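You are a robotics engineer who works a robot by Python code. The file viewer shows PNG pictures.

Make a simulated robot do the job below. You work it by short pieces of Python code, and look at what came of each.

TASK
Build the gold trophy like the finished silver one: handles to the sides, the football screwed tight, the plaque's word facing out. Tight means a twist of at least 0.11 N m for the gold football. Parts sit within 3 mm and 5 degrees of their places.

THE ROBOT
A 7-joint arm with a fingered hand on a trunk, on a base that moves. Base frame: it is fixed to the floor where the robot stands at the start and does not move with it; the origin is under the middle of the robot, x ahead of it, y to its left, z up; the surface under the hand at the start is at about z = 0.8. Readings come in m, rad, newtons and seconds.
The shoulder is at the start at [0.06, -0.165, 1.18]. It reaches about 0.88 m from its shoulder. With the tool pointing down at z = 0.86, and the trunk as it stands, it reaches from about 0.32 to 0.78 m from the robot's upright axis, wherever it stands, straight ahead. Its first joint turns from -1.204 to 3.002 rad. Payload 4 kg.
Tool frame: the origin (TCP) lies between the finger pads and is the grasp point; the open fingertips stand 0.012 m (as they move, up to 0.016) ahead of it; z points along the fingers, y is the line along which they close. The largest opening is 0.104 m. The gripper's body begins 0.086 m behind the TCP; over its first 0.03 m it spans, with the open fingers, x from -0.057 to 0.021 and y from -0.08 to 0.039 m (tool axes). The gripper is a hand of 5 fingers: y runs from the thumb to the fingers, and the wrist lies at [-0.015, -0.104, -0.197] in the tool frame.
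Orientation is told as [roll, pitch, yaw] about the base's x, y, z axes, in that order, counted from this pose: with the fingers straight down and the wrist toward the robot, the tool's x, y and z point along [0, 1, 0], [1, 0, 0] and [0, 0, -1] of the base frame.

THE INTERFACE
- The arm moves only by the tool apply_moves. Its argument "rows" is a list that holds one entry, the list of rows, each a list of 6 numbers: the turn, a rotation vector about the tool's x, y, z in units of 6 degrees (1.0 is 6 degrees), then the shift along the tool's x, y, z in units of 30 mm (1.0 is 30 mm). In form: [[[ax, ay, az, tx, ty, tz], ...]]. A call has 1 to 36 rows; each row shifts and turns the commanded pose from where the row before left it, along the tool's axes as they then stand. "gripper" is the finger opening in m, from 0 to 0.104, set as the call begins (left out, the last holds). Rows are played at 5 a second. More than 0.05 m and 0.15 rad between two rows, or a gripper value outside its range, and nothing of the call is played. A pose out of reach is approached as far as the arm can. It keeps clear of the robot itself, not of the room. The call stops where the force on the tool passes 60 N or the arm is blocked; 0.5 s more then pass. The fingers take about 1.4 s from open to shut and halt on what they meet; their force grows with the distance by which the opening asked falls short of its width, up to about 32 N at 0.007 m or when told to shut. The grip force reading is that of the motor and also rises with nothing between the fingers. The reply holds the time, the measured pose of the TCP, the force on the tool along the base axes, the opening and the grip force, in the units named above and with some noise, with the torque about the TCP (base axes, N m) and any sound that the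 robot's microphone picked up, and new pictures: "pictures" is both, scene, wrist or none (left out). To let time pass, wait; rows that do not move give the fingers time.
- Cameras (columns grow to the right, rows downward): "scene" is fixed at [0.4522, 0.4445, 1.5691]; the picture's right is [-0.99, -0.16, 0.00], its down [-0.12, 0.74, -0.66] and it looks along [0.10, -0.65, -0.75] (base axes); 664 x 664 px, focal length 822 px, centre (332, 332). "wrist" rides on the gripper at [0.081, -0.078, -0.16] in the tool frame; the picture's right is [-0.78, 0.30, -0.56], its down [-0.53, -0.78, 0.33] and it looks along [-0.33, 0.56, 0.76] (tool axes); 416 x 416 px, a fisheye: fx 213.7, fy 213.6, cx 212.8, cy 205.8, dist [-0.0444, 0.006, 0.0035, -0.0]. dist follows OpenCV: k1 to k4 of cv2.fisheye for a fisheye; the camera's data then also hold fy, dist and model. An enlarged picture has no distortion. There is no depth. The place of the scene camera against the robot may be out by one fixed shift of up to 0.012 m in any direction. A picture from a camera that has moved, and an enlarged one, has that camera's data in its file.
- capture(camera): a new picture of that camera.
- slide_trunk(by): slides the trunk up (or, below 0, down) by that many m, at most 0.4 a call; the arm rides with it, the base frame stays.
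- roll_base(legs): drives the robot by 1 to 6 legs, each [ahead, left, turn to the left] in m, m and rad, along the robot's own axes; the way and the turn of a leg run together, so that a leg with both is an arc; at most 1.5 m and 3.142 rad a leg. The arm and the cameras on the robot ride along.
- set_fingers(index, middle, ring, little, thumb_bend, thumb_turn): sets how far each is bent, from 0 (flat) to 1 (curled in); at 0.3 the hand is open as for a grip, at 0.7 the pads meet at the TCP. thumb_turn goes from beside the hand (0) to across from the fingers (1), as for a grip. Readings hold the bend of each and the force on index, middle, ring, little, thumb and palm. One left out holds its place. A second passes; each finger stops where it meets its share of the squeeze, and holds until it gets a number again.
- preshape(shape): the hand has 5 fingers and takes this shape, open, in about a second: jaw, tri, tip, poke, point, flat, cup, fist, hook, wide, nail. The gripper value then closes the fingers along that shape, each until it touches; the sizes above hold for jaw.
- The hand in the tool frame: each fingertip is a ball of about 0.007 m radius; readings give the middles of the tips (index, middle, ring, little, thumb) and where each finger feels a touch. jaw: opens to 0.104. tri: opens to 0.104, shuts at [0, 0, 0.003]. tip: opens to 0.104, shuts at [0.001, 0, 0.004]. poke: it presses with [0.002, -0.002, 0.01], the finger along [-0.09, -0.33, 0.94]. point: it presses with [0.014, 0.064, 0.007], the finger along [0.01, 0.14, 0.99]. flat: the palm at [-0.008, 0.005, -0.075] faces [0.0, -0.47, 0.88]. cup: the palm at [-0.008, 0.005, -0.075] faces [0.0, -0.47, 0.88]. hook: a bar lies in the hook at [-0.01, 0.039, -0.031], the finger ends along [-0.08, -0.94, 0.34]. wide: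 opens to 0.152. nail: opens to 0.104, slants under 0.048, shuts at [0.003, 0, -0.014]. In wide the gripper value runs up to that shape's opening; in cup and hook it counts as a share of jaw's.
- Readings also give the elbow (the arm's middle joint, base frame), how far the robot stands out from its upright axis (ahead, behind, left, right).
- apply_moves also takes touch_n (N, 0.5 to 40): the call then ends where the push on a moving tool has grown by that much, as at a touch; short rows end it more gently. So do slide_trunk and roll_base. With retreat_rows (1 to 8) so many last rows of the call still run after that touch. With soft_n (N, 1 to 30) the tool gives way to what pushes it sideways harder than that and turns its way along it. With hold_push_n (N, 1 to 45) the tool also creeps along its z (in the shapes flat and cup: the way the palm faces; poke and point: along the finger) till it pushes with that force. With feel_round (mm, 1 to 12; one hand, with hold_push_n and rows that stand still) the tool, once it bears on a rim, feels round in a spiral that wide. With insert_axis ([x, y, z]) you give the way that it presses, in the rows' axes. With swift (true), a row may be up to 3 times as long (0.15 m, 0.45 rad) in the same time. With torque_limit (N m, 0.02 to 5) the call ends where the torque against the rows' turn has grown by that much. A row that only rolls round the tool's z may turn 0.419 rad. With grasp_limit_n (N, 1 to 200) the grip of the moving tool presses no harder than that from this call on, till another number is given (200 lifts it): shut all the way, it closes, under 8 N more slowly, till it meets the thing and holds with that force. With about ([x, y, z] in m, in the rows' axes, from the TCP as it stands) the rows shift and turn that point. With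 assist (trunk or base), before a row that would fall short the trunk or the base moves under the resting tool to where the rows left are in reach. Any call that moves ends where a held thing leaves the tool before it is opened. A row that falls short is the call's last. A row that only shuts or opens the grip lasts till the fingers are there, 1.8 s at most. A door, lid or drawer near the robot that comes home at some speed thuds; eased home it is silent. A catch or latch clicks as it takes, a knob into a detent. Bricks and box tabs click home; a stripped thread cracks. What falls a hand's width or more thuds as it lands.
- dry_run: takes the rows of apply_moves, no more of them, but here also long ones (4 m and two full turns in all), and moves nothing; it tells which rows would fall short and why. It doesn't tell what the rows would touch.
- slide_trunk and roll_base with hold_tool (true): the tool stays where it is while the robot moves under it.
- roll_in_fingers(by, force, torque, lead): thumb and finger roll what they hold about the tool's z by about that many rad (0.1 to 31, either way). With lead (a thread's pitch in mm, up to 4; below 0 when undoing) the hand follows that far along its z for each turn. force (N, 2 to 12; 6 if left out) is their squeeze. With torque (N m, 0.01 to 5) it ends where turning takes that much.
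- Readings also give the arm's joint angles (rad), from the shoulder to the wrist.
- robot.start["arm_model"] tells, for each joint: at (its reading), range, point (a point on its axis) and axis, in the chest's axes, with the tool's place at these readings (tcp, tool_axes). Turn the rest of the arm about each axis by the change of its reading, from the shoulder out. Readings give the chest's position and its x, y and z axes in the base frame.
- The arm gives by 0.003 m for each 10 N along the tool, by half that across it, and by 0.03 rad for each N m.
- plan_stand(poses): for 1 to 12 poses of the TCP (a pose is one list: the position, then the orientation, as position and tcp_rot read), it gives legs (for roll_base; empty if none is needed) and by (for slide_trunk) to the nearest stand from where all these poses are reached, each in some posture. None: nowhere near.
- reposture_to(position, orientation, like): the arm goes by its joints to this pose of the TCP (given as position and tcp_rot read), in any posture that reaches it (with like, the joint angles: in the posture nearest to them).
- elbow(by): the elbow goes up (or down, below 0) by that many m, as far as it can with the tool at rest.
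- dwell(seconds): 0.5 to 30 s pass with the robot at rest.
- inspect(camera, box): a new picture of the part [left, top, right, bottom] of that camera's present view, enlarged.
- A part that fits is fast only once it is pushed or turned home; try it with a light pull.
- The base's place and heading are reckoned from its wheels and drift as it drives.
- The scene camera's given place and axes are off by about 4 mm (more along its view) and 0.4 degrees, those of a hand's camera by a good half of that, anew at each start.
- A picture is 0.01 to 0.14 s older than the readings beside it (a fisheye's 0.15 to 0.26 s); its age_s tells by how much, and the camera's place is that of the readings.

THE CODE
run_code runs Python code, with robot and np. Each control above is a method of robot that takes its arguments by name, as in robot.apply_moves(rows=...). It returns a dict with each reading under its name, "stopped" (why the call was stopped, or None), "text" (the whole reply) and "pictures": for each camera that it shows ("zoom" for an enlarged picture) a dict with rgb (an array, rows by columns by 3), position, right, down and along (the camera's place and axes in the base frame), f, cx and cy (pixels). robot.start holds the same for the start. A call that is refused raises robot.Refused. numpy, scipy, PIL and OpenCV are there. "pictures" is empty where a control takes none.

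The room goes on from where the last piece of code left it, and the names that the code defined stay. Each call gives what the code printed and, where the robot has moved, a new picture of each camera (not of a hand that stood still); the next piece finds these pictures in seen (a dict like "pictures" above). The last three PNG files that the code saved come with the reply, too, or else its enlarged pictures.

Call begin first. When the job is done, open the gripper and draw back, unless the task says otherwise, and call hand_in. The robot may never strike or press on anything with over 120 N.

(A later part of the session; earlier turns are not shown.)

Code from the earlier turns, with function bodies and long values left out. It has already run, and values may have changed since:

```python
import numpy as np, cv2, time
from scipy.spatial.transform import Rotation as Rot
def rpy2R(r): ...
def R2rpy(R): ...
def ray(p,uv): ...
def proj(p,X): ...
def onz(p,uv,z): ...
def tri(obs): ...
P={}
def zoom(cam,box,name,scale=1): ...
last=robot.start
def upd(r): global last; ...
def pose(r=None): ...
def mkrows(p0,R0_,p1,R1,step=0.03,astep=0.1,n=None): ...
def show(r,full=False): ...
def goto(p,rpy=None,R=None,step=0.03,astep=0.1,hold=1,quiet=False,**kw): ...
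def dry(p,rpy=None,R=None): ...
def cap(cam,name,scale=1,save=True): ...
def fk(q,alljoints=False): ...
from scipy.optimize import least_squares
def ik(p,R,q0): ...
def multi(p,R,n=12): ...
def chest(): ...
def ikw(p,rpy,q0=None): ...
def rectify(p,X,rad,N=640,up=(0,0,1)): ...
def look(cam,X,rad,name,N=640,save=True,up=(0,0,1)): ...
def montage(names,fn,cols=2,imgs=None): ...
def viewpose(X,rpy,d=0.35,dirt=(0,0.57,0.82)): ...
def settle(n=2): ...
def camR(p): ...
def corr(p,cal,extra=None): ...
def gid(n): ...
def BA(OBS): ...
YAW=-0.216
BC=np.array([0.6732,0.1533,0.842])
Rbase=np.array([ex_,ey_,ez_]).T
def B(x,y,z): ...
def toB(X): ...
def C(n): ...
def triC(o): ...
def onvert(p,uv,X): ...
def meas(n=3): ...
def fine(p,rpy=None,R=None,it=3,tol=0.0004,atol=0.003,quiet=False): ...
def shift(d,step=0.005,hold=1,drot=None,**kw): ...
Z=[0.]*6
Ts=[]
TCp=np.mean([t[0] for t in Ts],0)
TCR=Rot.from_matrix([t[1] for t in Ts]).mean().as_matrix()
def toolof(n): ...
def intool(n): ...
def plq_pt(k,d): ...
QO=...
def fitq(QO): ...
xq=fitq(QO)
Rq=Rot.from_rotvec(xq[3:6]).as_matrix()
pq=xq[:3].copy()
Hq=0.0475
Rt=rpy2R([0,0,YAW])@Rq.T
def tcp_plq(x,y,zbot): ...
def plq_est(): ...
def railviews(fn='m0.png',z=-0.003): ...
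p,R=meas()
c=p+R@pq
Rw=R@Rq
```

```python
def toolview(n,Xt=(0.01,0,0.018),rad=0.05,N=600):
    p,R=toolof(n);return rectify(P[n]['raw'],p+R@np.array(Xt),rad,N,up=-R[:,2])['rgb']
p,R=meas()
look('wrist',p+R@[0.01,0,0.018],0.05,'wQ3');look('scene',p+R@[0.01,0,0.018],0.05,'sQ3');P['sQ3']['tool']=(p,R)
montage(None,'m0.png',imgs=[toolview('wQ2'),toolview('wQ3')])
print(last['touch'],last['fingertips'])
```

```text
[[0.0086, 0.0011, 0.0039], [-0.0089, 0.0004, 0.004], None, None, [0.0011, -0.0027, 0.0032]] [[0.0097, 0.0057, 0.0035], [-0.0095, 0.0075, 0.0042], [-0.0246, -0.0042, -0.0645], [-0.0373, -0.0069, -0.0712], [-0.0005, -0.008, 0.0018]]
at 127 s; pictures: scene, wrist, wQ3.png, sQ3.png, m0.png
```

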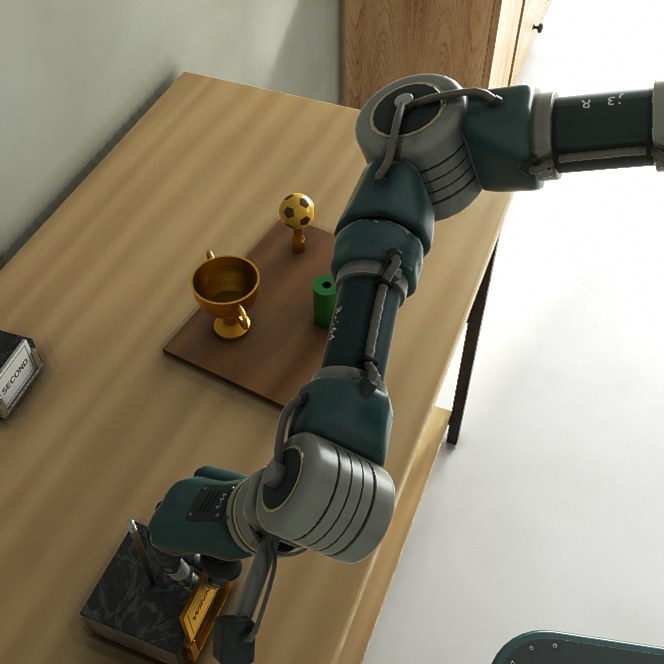

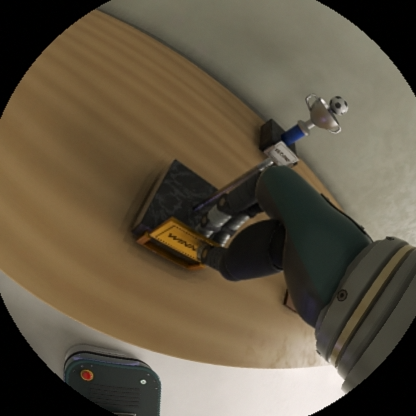

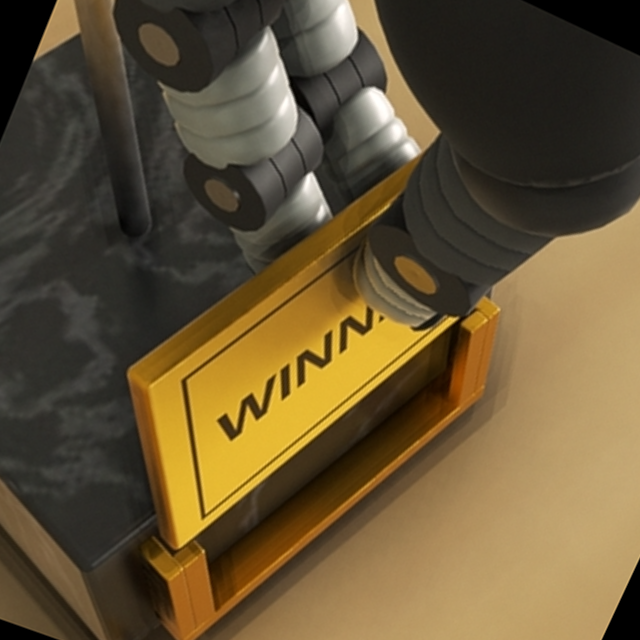

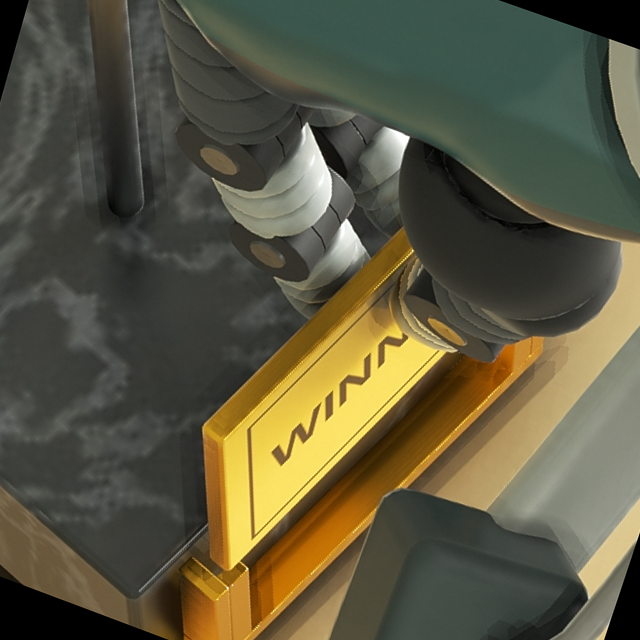

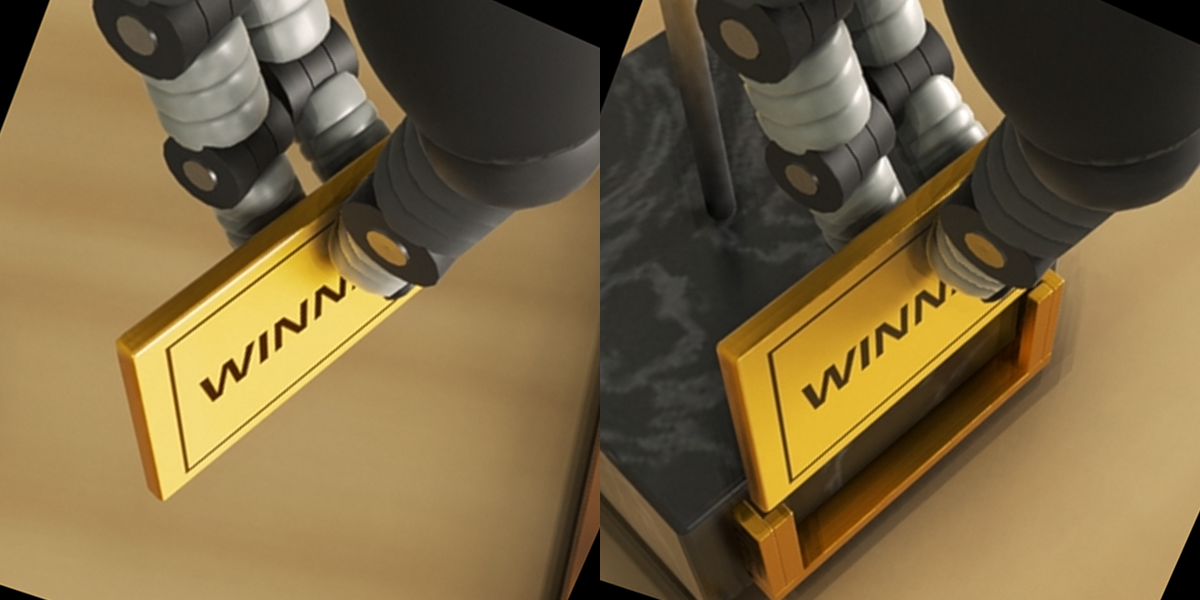

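```python
from scipy.ndimage import map_coordinates, gaussian_filter
a_,b_=0.0301,0.0196
def frame_pts():
    out=[]
    for t in np.linspace(-.85,.85,9): out.append(([a_,-.002,t*b_],[0,0,1]))
    for t in np.linspace(-.9,.92,26):
        out.append(([t*a_,-.002,b_],[1,0,0]));out.append(([t*a_,-.002,-b_],[1,0,0]))
    return np.array([o[0] for o in out]),np.array([o[1] for o in out],float)
FP,FD=frame_pts()
def ridge_fit(names,c0,R0_,wins=(14,8,5),draw='m0.png'):
    cams=[C(n) for n in names];G=[gaussian_filter(c['rgb'][...,0].astype(float),1.0) for c in cams]
    c,Rw=c0.copy(),R0_.copy()
    for win in wins:
        ob=[]
        for ci,(cam,g) in enumerate(zip(cams,G)):
            uv=proj(cam,c+FP@Rw.T);t=proj(cam,c+(FP+FD*0.001)@Rw.T)-uv;t/=np.linalg.norm(t,axis=1)[:,None];nn=np.c_[-t[:,1],t[:,0]]
            s=np.arange(-win-4,win+4.01,0.25)
            for i in range(len(FP)):
                q=uv[i]+s[:,None]*nn[i];pr=map_coordinates(g,[q[:,1],q[:,0]],order=1)
                sc=np.minimum(pr[:-32],pr[32:])-pr[16:-16];j=sc.argmax()
                if sc[j]>22 and min(pr[j],pr[j+32])>130: ob.append((ci,i,q[j+16],nn[i]))
        def f(x):
            R_=Rot.from_rotvec(x[3:]).as_matrix()@Rw;U=[proj(cam,c+x[:3]+FP@R_.T) for cam in cams]
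            return np.r_[[(U[ci][i]-q)@n for ci,i,q,n in ob],x[:3]/0.005,x[3:]/0.05]
        s=least_squares(f,np.zeros(6),loss='soft_l1',f_scale=1.0,x_scale=[.001]*3+[.03]*3)
        c=c+s.x[:3];Rw=Rot.from_rotvec(s.x[3:]).as_matrix()@Rw
    print('n',len(ob),'med res',np.median(np.abs(s.fun)).round(2),'rot B',Rot.from_matrix(Rbase.T@Rw@rpy2R([0,0,YAW]).T@Rbase).as_rotvec().round(3))
    print('bottom L',(toB(c+Rw@[0.036,0,Hq/2])*1000).round(1),'bottom R',(toB(c+Rw@[-0.036,0,Hq/2])*1000).round(1),'top mid',(toB(c-Rw@[0,0,Hq/2])*1000).round(1))
    ims=[]
    for ci,cam in enumerate(cams):
        im=cam['rgb'].copy()
        for o in ob:
            if o[0]==ci: cv2.circle(im,tuple(o[2].round().astype(int)),2,(255,0,0),-1)
        for k in ['fTL','fBL','fBR','fTR','bTL','bBL','bBR']: cv2.circle(im,tuple(proj(cam,c+Rw@plq_pt(k,[.072,Hq,.004,a_,b_]))[0].round().astype(int)),2,(0,0,255),-1)
        ims.append(im)
    if draw: montage(None,draw,imgs=ims)
    return c,Rw
p,R=P['sQ3']['tool']
cq,Rwq=ridge_fit(['sQ3','wQ3'],p+R@pq+B(-0.001,0.001,-0.003)-BC,R@Rq,wins=(14,10,6,4))
print('in tool',R.T@(cq-p),Rot.from_matrix(R.T@Rwq).as_rotvec())
```

```text
n 85 med res 0.73 rot B [0.038 0.035 0.024]
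bottom L [-57.6  37.2   5.6] bottom R [-55.9 -34.7   2.8] top mid [-55.   -0.5  51.6]
in tool [ 0.0101 -0.0017  0.0223] [ 0.0733  0.0637 -0.0493]
at 127 s; pictures: m0.png
```

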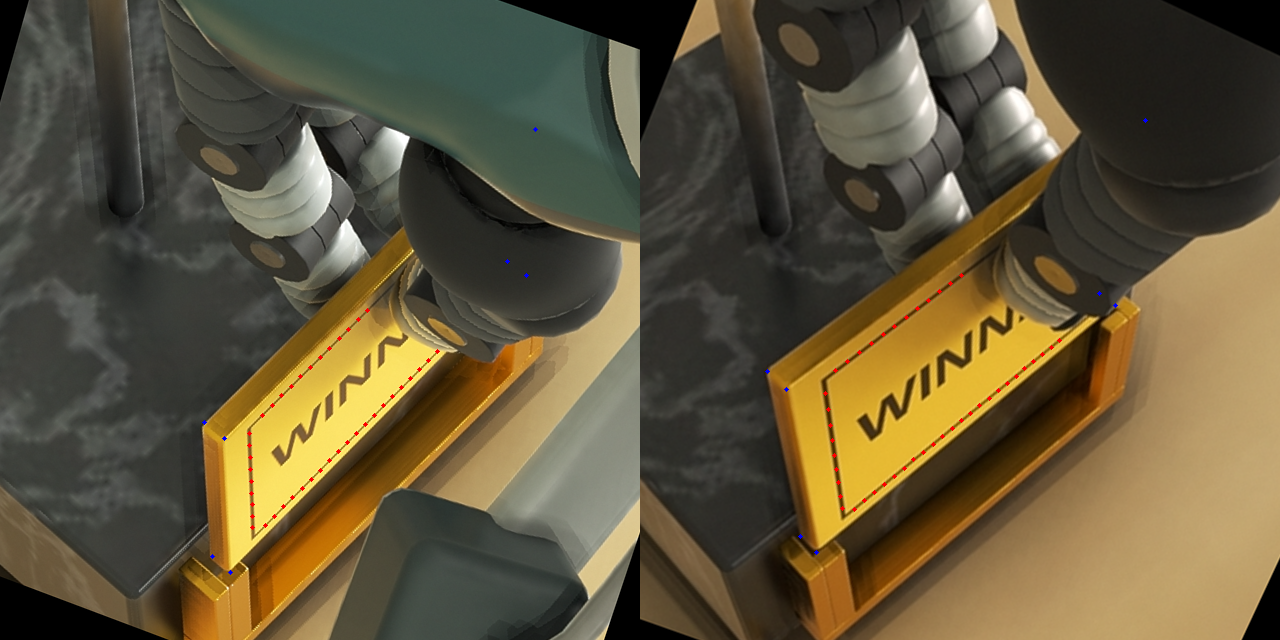

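```python
def setq(c,Rw,tool):
    global pq,Rq,Rt
    p,R=tool;pq=R.T@(c-p);Rq=R.T@Rw;Rt=rpy2R([0,0,YAW])@Rq.T
def measq(draw='m0.png',n=2):
    p,R=meas(n);X=p+R@[0.01,0,0.022]
    look('wrist',X,0.05,'wQ',save=False);look('scene',X,0.05,'sQ',save=False)
    c,Rw=ridge_fit(['sQ','wQ'],p+R@pq,R@Rq,wins=(14,10,6,4),draw=draw);setq(c,Rw,(p,R));print('in tool',pq,Rot.from_matrix(Rq).as_rotvec());return p,R
setq(cq,Rwq,P['sQ3']['tool'])
goto(tcp_plq(-0.055,-0.0007,0.004),R=Rt,step=0.003,astep=0.02)
goto(tcp_plq(-0.055,-0.0007,-0.001),R=Rt,step=0.002,touch_n=2.5)
measq();railviews('m1.png')
```

```text
t 127.4 pos [0.617, 0.1565, 0.8927] rot [-0.061, -0.08, -0.259] F [-0.4, -0.1, -0.1] T [0.0, -0.02, 0.02] open 0.0001 gf 10.3 stop None
t 128.4 pos [0.6169, 0.1574, 0.8864] rot [-0.061, -0.077, -0.266] F [0.1, 0.7, 0.7] T [0.03, -0.02, -0.01] open 0.0001 gf 10.1 stop None
n 81 med res 0.21 rot B [-0.007 -0.012 -0.003]
bottom L [-57.4  38.5   4.9] bottom R [-57.6 -33.5   5.5] top mid [-58.    2.8  52.7]
in tool [ 0.0115 -0.0036  0.0147] [ 0.0637  0.0556 -0.0494]
at 129 s; pictures: scene, wrist, m0.png, m1.png
```

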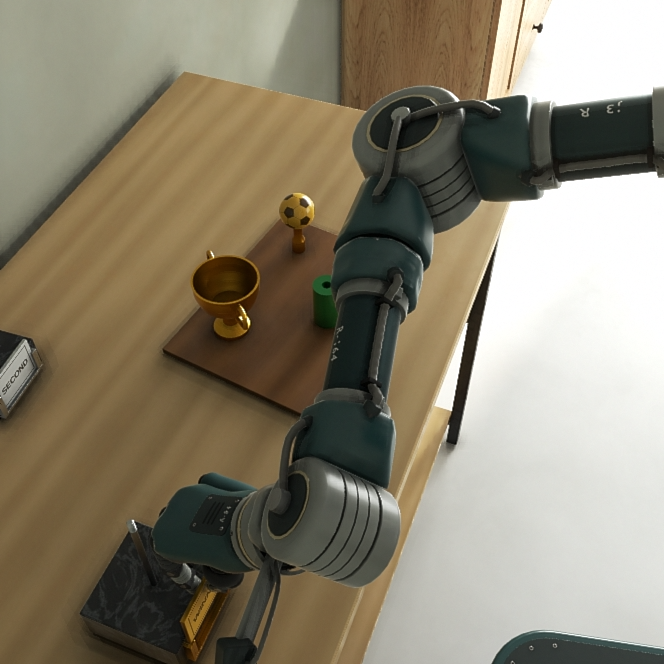

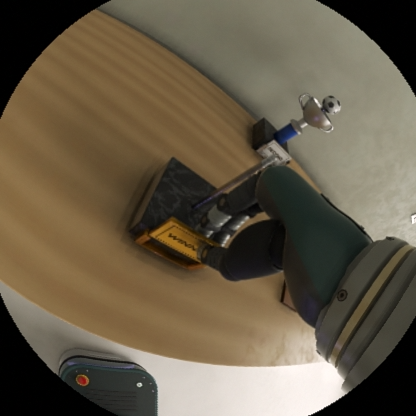

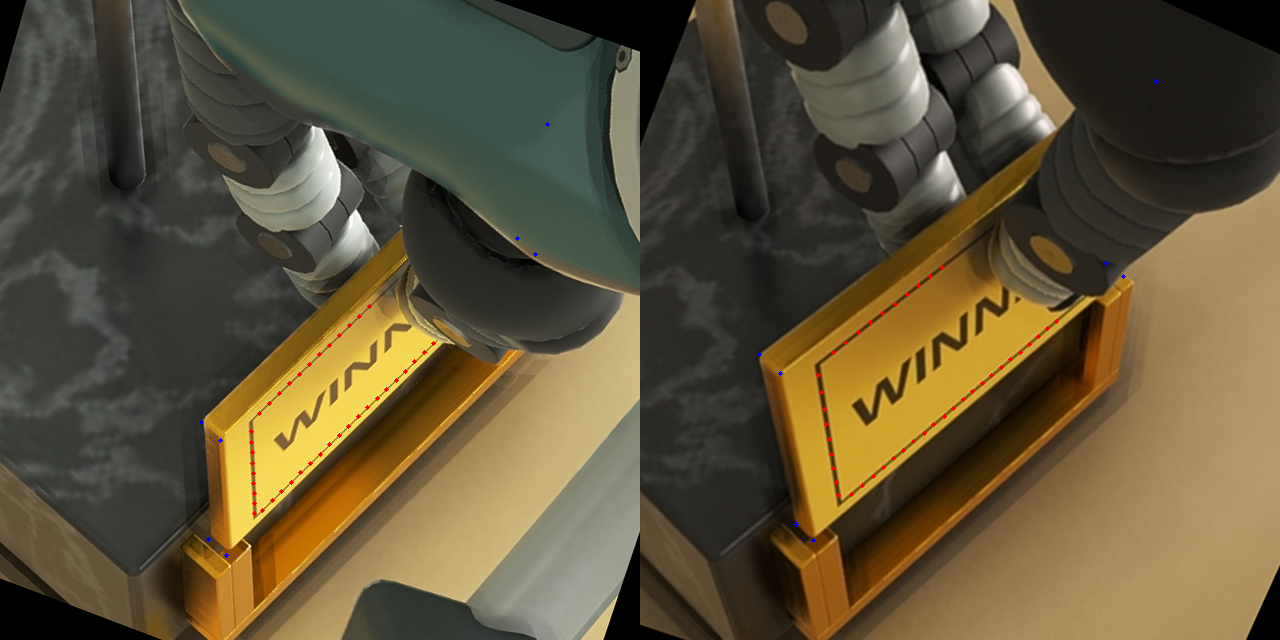

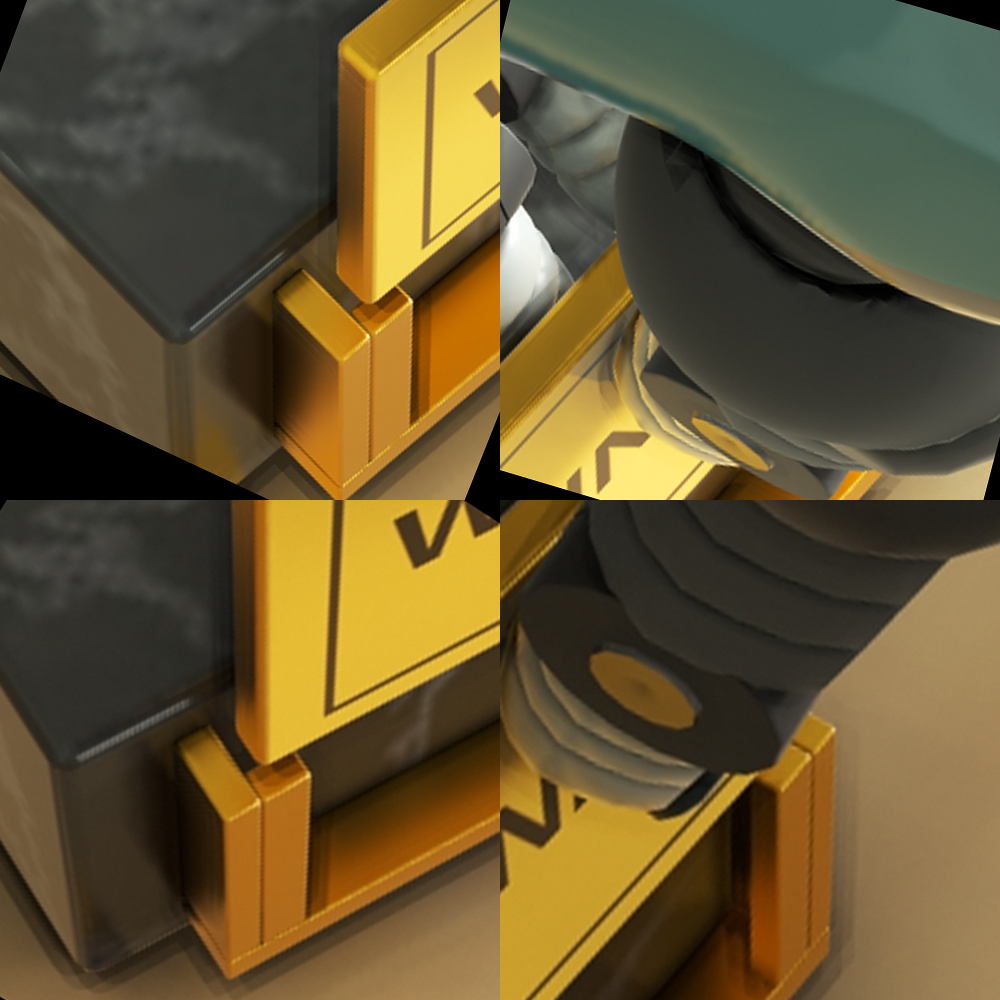

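```python
def mf(r): return np.array(r.get('mean force',r['wrist_force']))
r=settle(5);F0=mf(r);print(F0)
for i in range(14):
    r=shift([0,0,-0.0008],hold=4)
    print(r['position'],mf(r),r['finger forces'][:2],r['finger forces'][4])
    if mf(r)[2]-F0[2]>0.9: break
measq();railviews('m1.png')
```

```text
[-0.14 -0.34 -0.34]
[0.6169, 0.1574, 0.8866] [ 0.05  0.02 -0.2 ] [4.8, 4.8] 9.6
[0.6168, 0.1569, 0.8849] [ 0.14  0.23 -0.06] [4.9, 4.8] 9.6
[0.6174, 0.1558, 0.8847] [-0.07  0.2   0.  ] [4.8, 4.8] 9.6
[0.6168, 0.1567, 0.8839] [ 0.2   0.21 -0.13] [4.8, 4.9] 9.4
[0.6166, 0.1565, 0.8834] [-0.05  0.23 -0.31] [4.7, 4.9] 9.5
[0.618, 0.1568, 0.8829] [-0.02  0.06 -0.05] [4.7, 4.8] 9.5
[0.6177, 0.1566, 0.8826] [ 0.16 -0.05  0.19] [4.9, 4.8] 9.5
[0.6175, 0.1564, 0.8811] [0.11 0.51 1.48] [4.8, 5.2] 9.8
n 74 med res 0.53 rot B [-0.048 -0.035 -0.04 ]
bottom L [-53.8  33.7  -5.5] bottom R [-56.7 -38.2  -2.1] top mid [-56.9   0.1  43.6]
in tool [ 0.0089 -0.0029  0.0185] [ 0.0406  0.014  -0.0134]
at 140 s; pictures: scene, wrist, m0.png, m1.png
```

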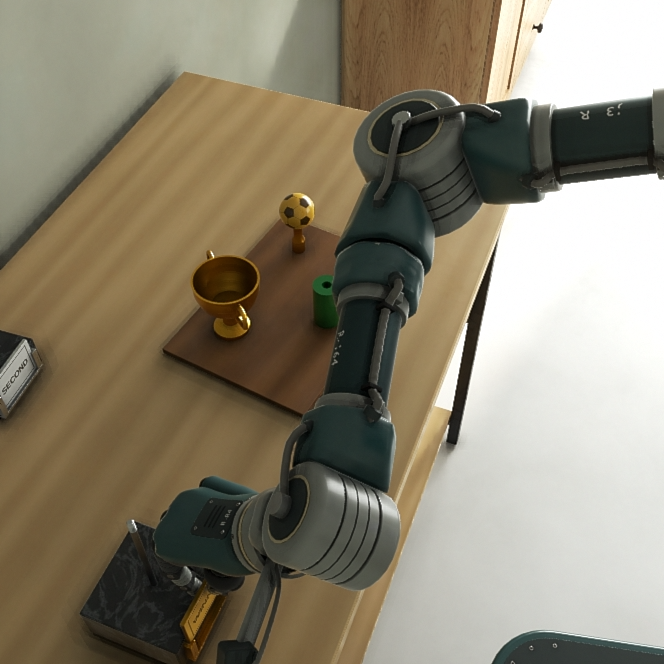

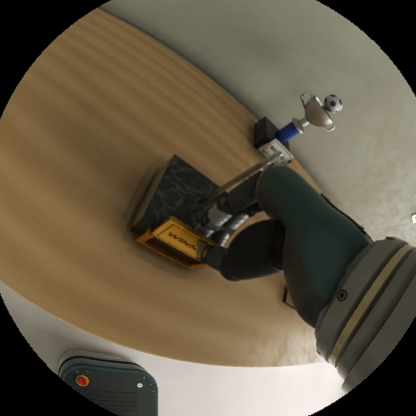

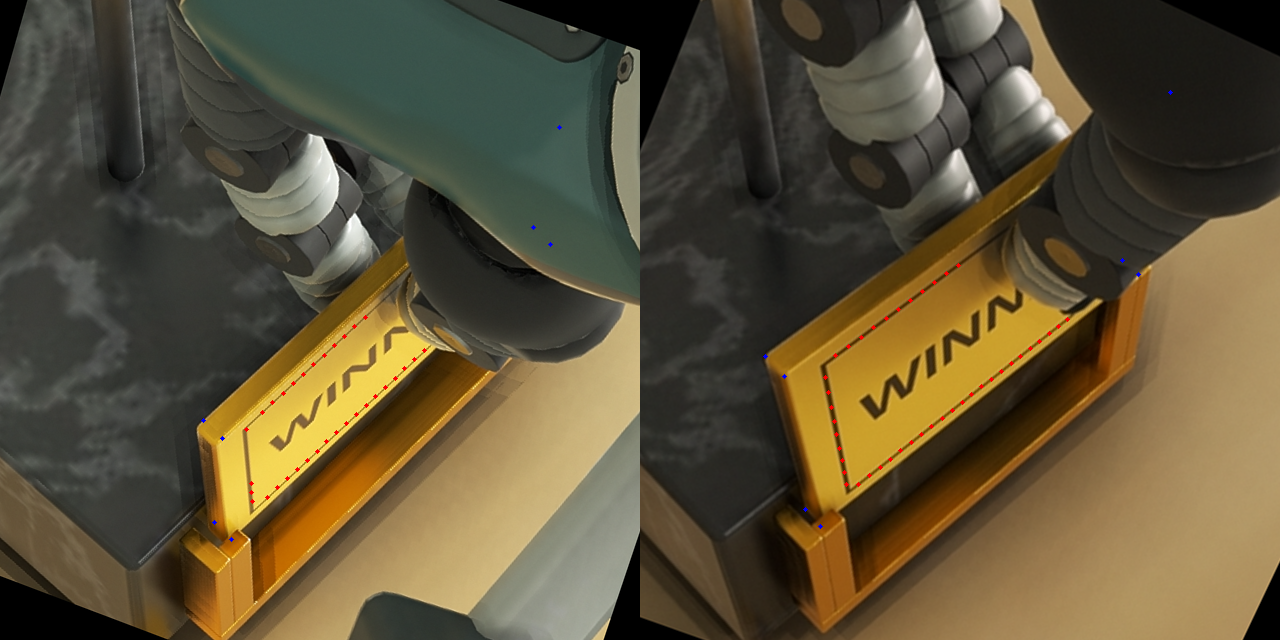

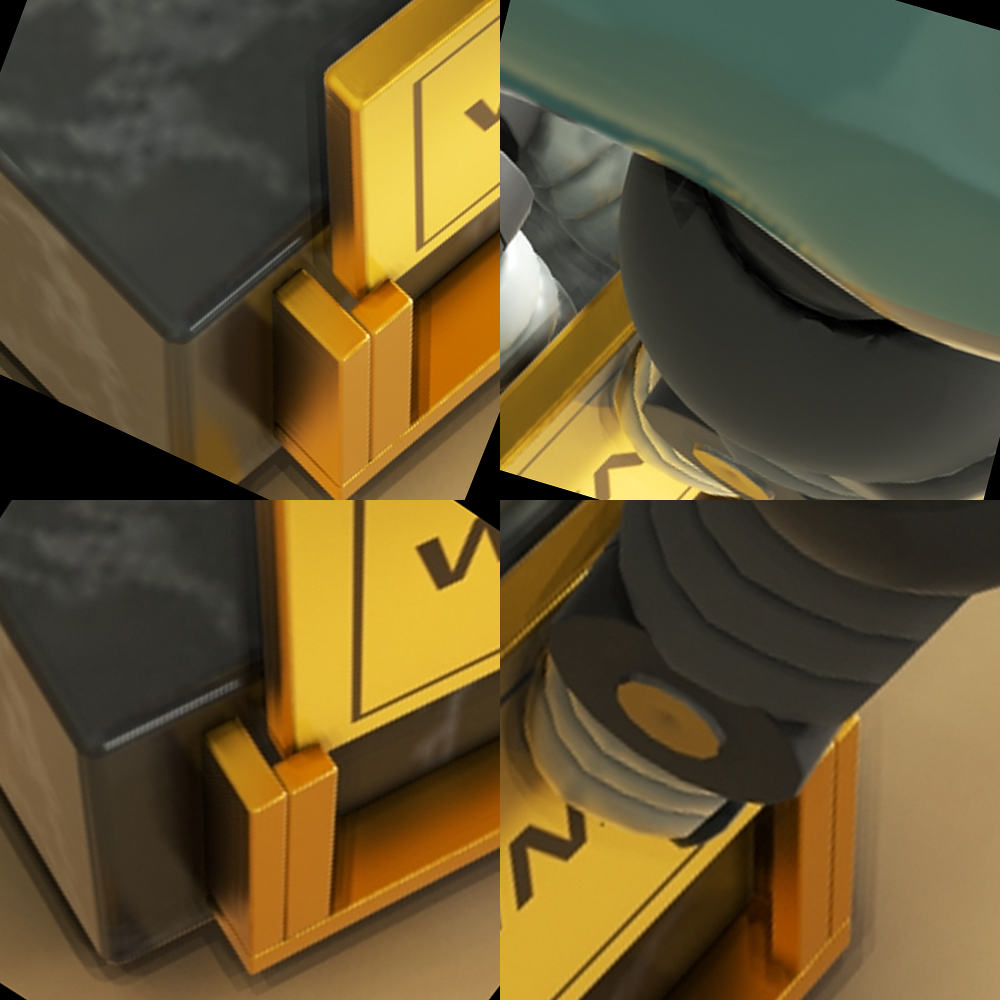

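```python
p,R=P['sQ']['tool']
c,Rw=ridge_fit(['sQ','wQ'],p+R@pq+B(0,0.0005,0)-BC,R@Rq,wins=(14,14,10,8,6,4),draw=None)
for n in ['sQ','wQ']:
    cam=C(n);print(n,'view dir B',(cam['along']@Rbase).round(2))
    ridge_fit([n],c,Rw,wins=(14,10,6,4),draw=None)
for n,uv in [('sRL',(333,265)),('sRL',(420,247)),('wRL',(268,224)),('wRL',(357,220))]:
    print(n,[ (toB(onz(C(n),uv,BC[2]+z))*1000).round(1) for z in (-0.0065,-0.002)])
```

```text
n 74 med res 0.54 rot B [-0.049 -0.035 -0.04 ]
bottom L [-53.8  33.6  -5.5] bottom R [-56.7 -38.2  -2.1] top mid [-56.9   0.1  43.6]
sQ view dir B [ 0.29 -0.3  -0.91]
n 39 med res 0.03 rot B [-0.056 -0.039 -0.038]
bottom L [-53.6  34.7  -6.1] bottom R [-56.4 -37.1  -2.2] top mid [-56.8   1.5  43.2]
wQ view dir B [ 0.42 -0.41 -0.81]
n 41 med res 0.03 rot B [-0.051 -0.031 -0.04 ]
bottom L [-54.   33.6  -5.4] bottom R [-56.9 -38.3  -1.8] top mid [-56.9   0.1  43.8]
sRL [array([-51.1,  34.1,  -6.5]), array([-52.4,  35.4,  -2. ])]
sRL [array([-54.6,  27.8,  -6.5]), array([-56. ,  29.1,  -2. ])]
wRL [array([-50.7,  32.8,  -6.5]), array([-52.8,  34. ,  -2. ])]
wRL [array([-54. ,  26.3,  -6.5]), array([-56. ,  27.7,  -2. ])]
at 140 s; pictures: none, as the robot has not moved
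```

```python
def rot_about(Xw,rvB,dB,n=3,hold=2,**kw):
    p0,Rc=meas(1);dR=Rot.from_rotvec(Rbase@np.array(rvB)).as_matrix()
    p1=Xw+dR@(p0-Xw)+Rbase@np.array(dB)
    return upd(robot.apply_moves(rows=[mkrows(p0,Rc,p1,dR@Rc,n=n)+[Z]*hold],**kw))
shift([0,0,0.0012],hold=1)
r=rot_about(B(-0.0527,0.0335,-0.0075),[0,0.03,0.039],[0,0.0016,0],hold=4);print(r['position'],r['tcp_rot'],mf(r))
measq();railviews('m1.png')
```

```text
[0.6193, 0.155, 0.8829] [-0.061, -0.048, -0.231] [ 0.01 -0.33  0.29]
n 40 med res 0.12 rot B [-0.019 -0.07  -0.047]
bottom L [-54.4  31.9   0.3] bottom R [-57.8 -40.1   1.5] top mid [-59.4  -3.1  48.2]
in tool [ 0.0072 -0.0056  0.0157] [-0.0207  0.0423  0.0319]
at 143 s; pictures: scene, wrist, m0.png, m1.png
```

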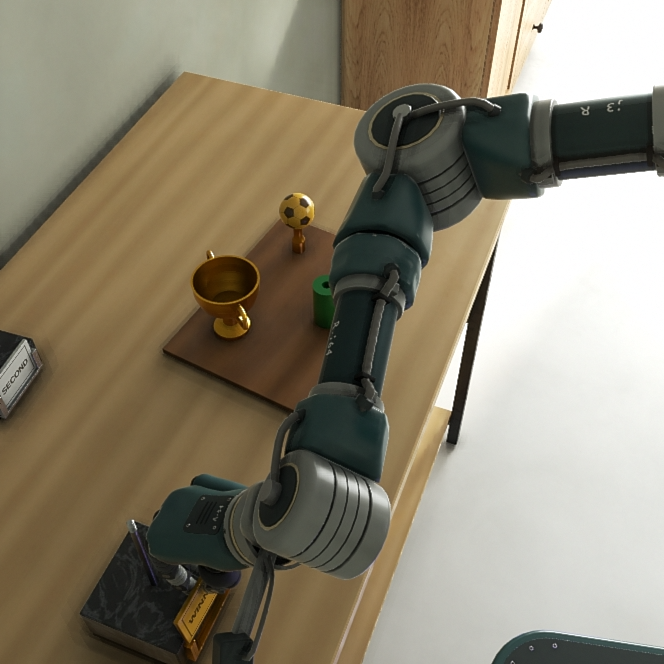

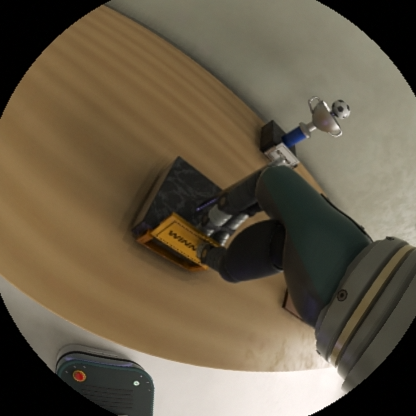

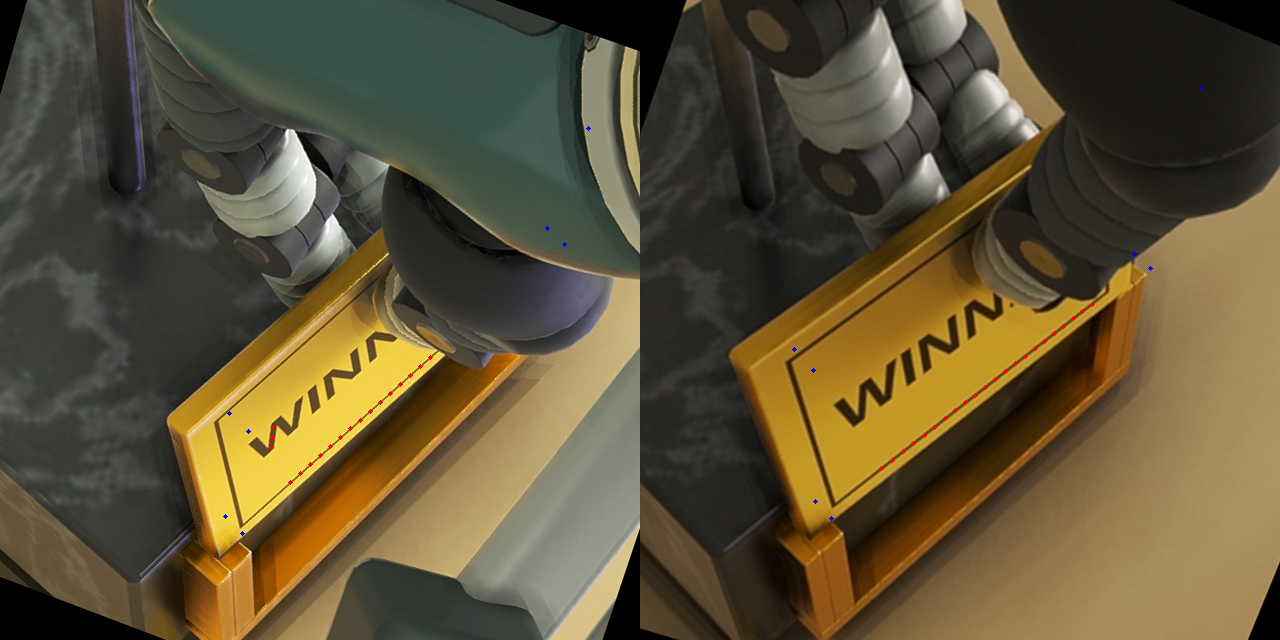

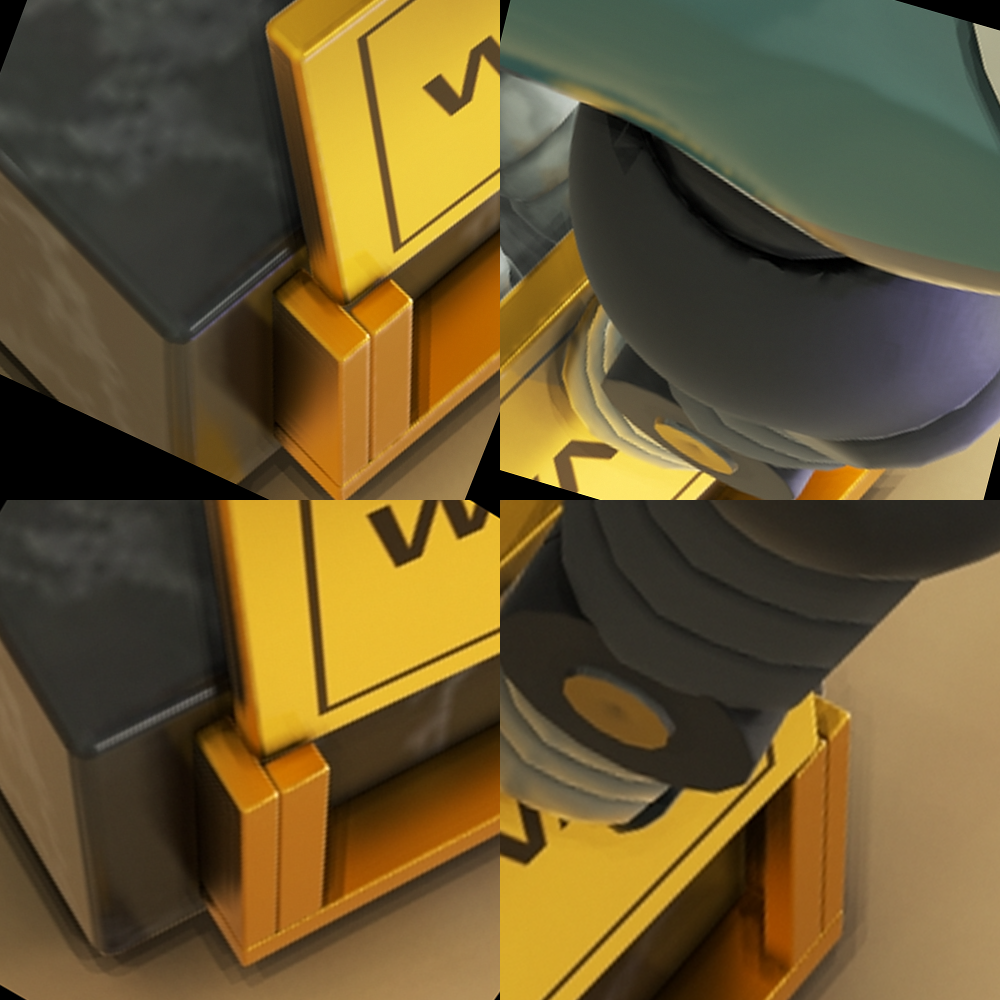

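```python
print(last['text'])
print(P['sQ']['tool'][0],toolof('wQ')[0],R2rpy(P['sQ']['tool'][1]),R2rpy(toolof('wQ')[1]))
def pick_fit(obs,c0,R0_):
    def f(x):
        Rw=Rot.from_rotvec(x[3:]).as_matrix()@R0_
        return np.r_[np.concatenate([proj(C(n),c0+x[:3]+Rw@plq_pt(k,[.072,Hq,.004,a_,b_]))[0]-uv for n,o in obs.items() for k,uv in o.items()]),x[:3]/0.003,x[3:]/0.1]
    s=least_squares(f,np.zeros(6),x_scale=[.001]*3+[.03]*3);return c0+s.x[:3],Rot.from_rotvec(s.x[3:]).as_matrix()@R0_
c,Rw=pick_fit({'sQ':{'rTL':(216,423),'rBL':(240,526)},'wQ':{'rTL':(148,360),'rBL':(194,506),'rBR':(469,290)}},B(-0.053,0,0.019),rpy2R([0,0,YAW]))
c,Rw=ridge_fit(['sQ','wQ'],c,Rw,wins=(10,8,6,4))
for n in ['sQ','wQ']: ridge_fit([n],c,Rw,wins=(8,6,4),draw=None)
setq(c,Rw,P['sQ']['tool']);print(pq,Rot.from_matrix(Rq).as_rotvec())
```

```text
clock: 142.9
position: [0.6193, 0.155, 0.8829]
tcp_rot: [-0.061, -0.048, -0.231]
wrist_force: [-0.2, -0.3, -0.5]
mean force: [0.0, 0.35, 0.45]
wrist_torque: [0.02, -0.05, -0.02]
opening: 0.0008
gripper_force: 10.1
shape: tri
bend: [0.68, 0.7, 1.0, 1.0, 0.69, 1.0]
finger forces: [4.6, 4.7, 0.0, 0.0, 9.2, 0.0]
fingertips: [[0.0092, 0.0065, 0.0045], [-0.0083, 0.0067, 0.0038], [-0.0246, -0.0042, -0.0645], [-0.0373, -0.0069, -0.0712], [0.0008, -0.0074, 0.0029]]
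touch: [[0.0096, 0.0014, 0.004], [-0.0077, 0.0022, 0.0033], -, -, [0.0011, -0.0019, 0.0026]]
joint angles: [1.241, 0.197, -1.717, 1.66, 0.548, -1.597, 1.778]
elbow: [0.4695, -0.1329, 1.1374]
joints allow a turn about the tool's z of: [1.745, -1.396]
trunk travel left (down, up): [-0.745, 0.165]
robot x, y, heading: [0.0888, 0.0789, -0.001]
stands out: [0.574, 0.24, 0.24, 0.272]
chest position: [0.0949, 0.0783, 1.2489]
chest axes: [[1.0, -0.0001, -0.0028], [0.0001, 1.0, 0.001], [0.0028, -0.001, 1.0]]
[0.6193 0.155  0.8829] [0.6196 0.1562 0.8823] [-0.061 -0.048 -0.231] [-0.062  -0.0508 -0.2287]
n 83 med res 0.23 rot B [-0.046  0.073 -0.061]
bottom L [-54.2  36.8  -1.5] bottom R [-58.5 -35.    1.9] top mid [-52.9   2.9  47.5]
n 40 med res 0.02 rot B [-0.039  0.074 -0.058]
bottom L [-54.3  37.6  -1.4] bottom R [-58.4 -34.2   1.5] top mid [-52.8   3.5  47.4]
n 43 med res 0.0 rot B [-0.04   0.071 -0.059]
bottom L [-54.3  36.7  -1.3] bottom R [-58.4 -35.1   1.7] top mid [-52.9   2.6  47.6]
[ 0.0128 -0.0026  0.0162] [0.1215 0.0136 0.0414]
at 143 s; pictures: m0.png
```

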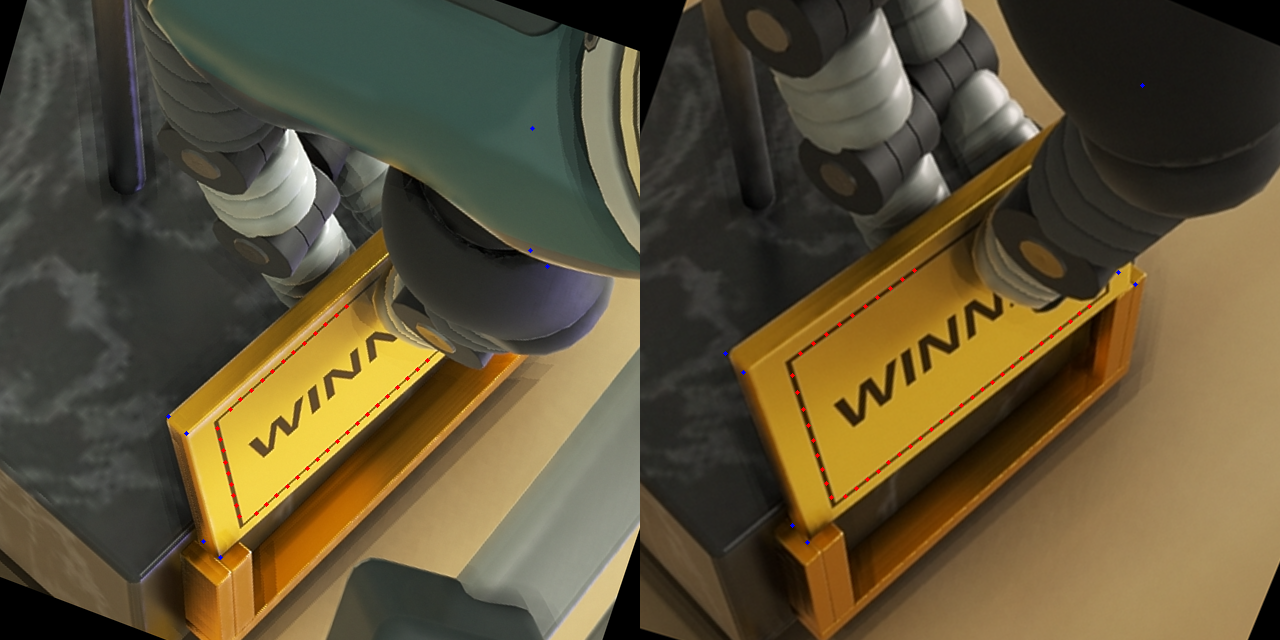

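```python
def coarse(n,c0,R0_):
    cam=C(n);g=cam['rgb'][...,0];cl=cv2.morphologyEx(g,cv2.MORPH_CLOSE,np.ones((9,9),np.uint8))
    m=((cl.astype(int)-g>25)&(cl>135)&(cam['rgb'][...,2]<130)).astype(np.uint8)
    thick=cv2.dilate(cv2.morphologyEx((cl.astype(int)-g>25).astype(np.uint8),cv2.MORPH_OPEN,np.ones((6,6),np.uint8)),np.ones((7,7),np.uint8));m[thick>0]=0
    D=cv2.distanceTransform(1-m,cv2.DIST_L2,3);sel=FP[:,0]>0.0;F=np.r_[FP[sel],FP[:9],FP[:9]]
    best=(1e9,None,None);rs=np.random.default_rng(1)
    def sc(c,Rw,cap_):
        uv=proj(cam,c+F@Rw.T);return np.minimum(map_coordinates(D,[uv[:,1],uv[:,0]],order=1,mode='nearest'),cap_).mean()
    cands=[]
    for i in range(2500):
        d=rs.normal(0,0.0025,3);d-=cam['along']*(d@cam['along']);c=c0+d;Rw=Rot.from_rotvec(rs.normal(0,0.05,3)).as_matrix()@R0_
        cands.append((sc(c,Rw,10),i,c,Rw))
    for s_,i,c,Rw in sorted(cands)[:8]:
        for j in range(300):
            k=0.99**j;d=rs.normal(0,0.0006*k,3);d-=cam['along']*(d@cam['along']);c2=c+d;R2=Rot.from_rotvec(rs.normal(0,0.015*k,3)).as_matrix()@Rw;s2=sc(c2,R2,10)
            if s2<s_: s_,c,Rw=s2,c2,R2
        if s_<best[0]: best=(s_,c,Rw)
    return best
def measq(draw='m0.png',n=1):
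    p,R=meas(n);X=p+R@[0.01,0,0.022]
    look('wrist',X,0.05,'wQ',save=False);look('scene',X,0.05,'sQ',save=False)
    s_,c,Rw=coarse('sQ',p+R@np.array([0.0095,-0.0022,0.0185]),R@Rq);print('coarse',round(s_,2))
    c1,R1=ridge_fit(['sQ'],c,Rw,wins=(6,4,4),draw=None)
    c,Rw=ridge_fit(['sQ','wQ'],c1,R1,wins=(10,8,6,4),draw=draw);setq(c1,R1,(p,R));print('in tool',pq,Rot.from_matrix(Rq).as_rotvec(),'tcp',p,R2rpy(R));return c1,R1
r=shift([0,0,0.0025],step=0.002,hold=3);print(mf(r))
measq();railviews('m1.png')
```

```text
[ 0.09 -0.07  0.  ]
coarse 0.0
n 40 med res 0.01 rot B [-0.04   0.08  -0.044]
bottom L [-54.   36.6  -2.9] bottom R [-57.  -35.3   0.1] top mid [-51.7   2.5  45.9]
n 85 med res 0.25 rot B [-0.04   0.08  -0.047]
bottom L [-54.5  37.   -1. ] bottom R [-57.7 -34.9   2. ] top mid [-52.3   2.9  47.8]
in tool [ 0.0103 -0.0018  0.0186] [0.1216 0.0234 0.0253] tcp [0.6201 0.1572 0.8835] [-0.065 -0.041 -0.23 ]
at 144 s; pictures: scene, wrist, m0.png, m1.png
```

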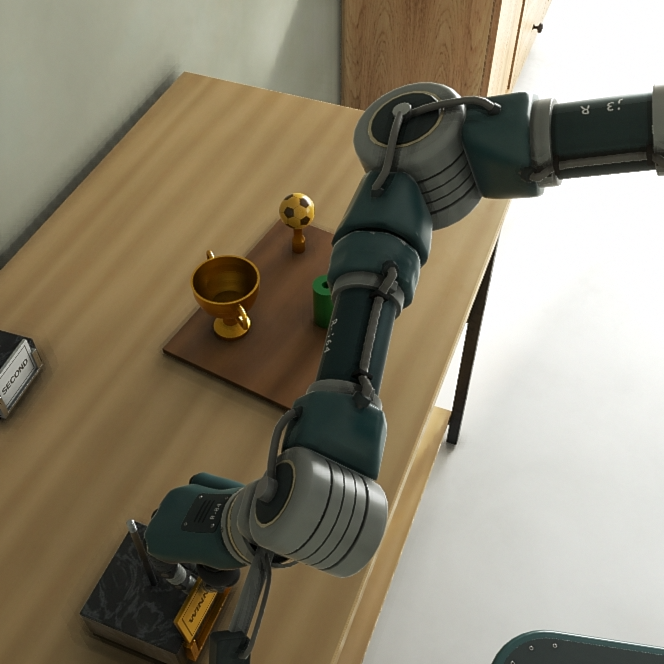

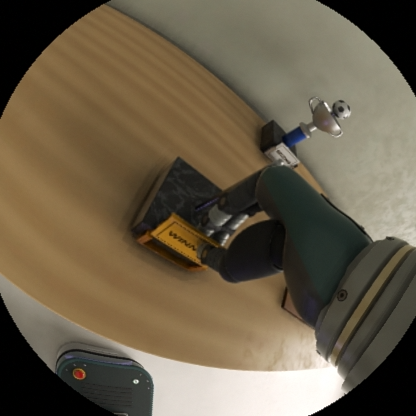

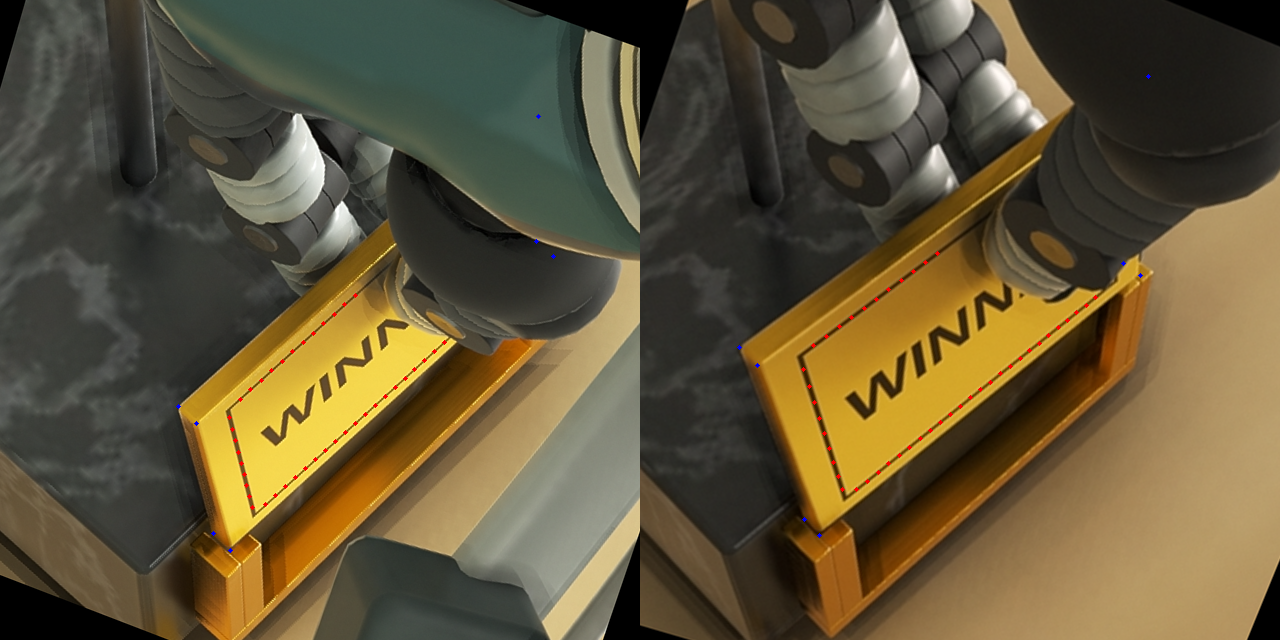

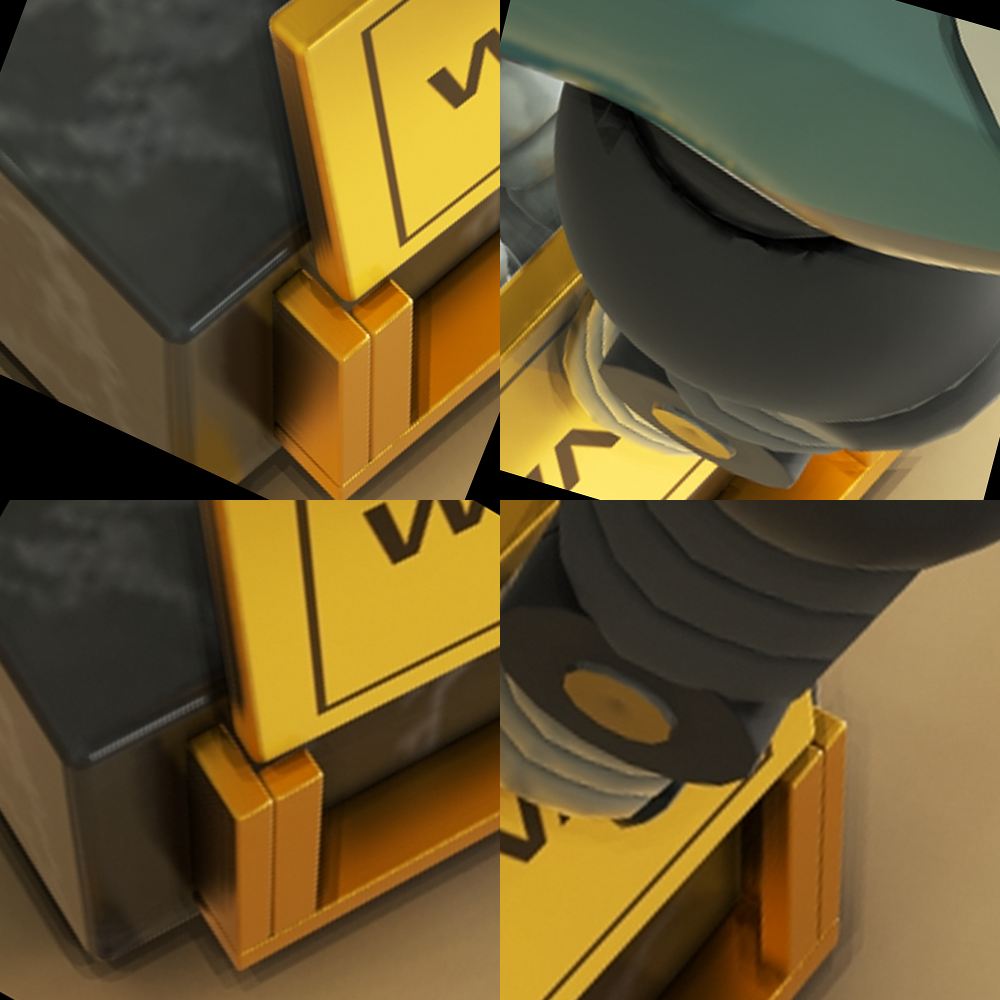

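```python
def qerr(c,Rw):
    rv=Rot.from_matrix(Rbase.T@Rw@rpy2R([0,0,YAW]).T@Rbase).as_rotvec();return toB(c+Rw@[0,0,Hq/2]),rv
p,R=P['sQ']['tool'];b,rv=qerr(p+R@pq,R@Rq);print(b,rv)
r=rot_about(B(*b),-rv,[-0.054-b[0],-0.0007-b[1],0.0005],n=6,hold=3);print(mf(r))
c,Rw=measq();railviews('m1.png')
```

```text
[-0.0555  0.0006 -0.0014] [-0.0403  0.08   -0.0441]
[ 0.28 -0.36 -0.12]
coarse 0.0
n 41 med res 0.03 rot B [-0.005 -0.016  0.012]
bottom L [-54.3  34.8  -0.3] bottom R [-53.5 -37.2   0.1] top mid [-54.7  -0.9  47.4]
n 86 med res 0.3 rot B [-0.004 -0.014  0.011]
bottom L [-54.5  34.8   0.3] bottom R [-53.7 -37.2   0.6] top mid [-54.7  -1.   47.9]
in tool [ 0.0101 -0.002   0.0187] [0.1071 0.0214 0.0169] tcp [0.6179 0.1546 0.8848] [-0.028 -0.123 -0.185]
at 147 s; pictures: scene, wrist, m0.png, m1.png
```

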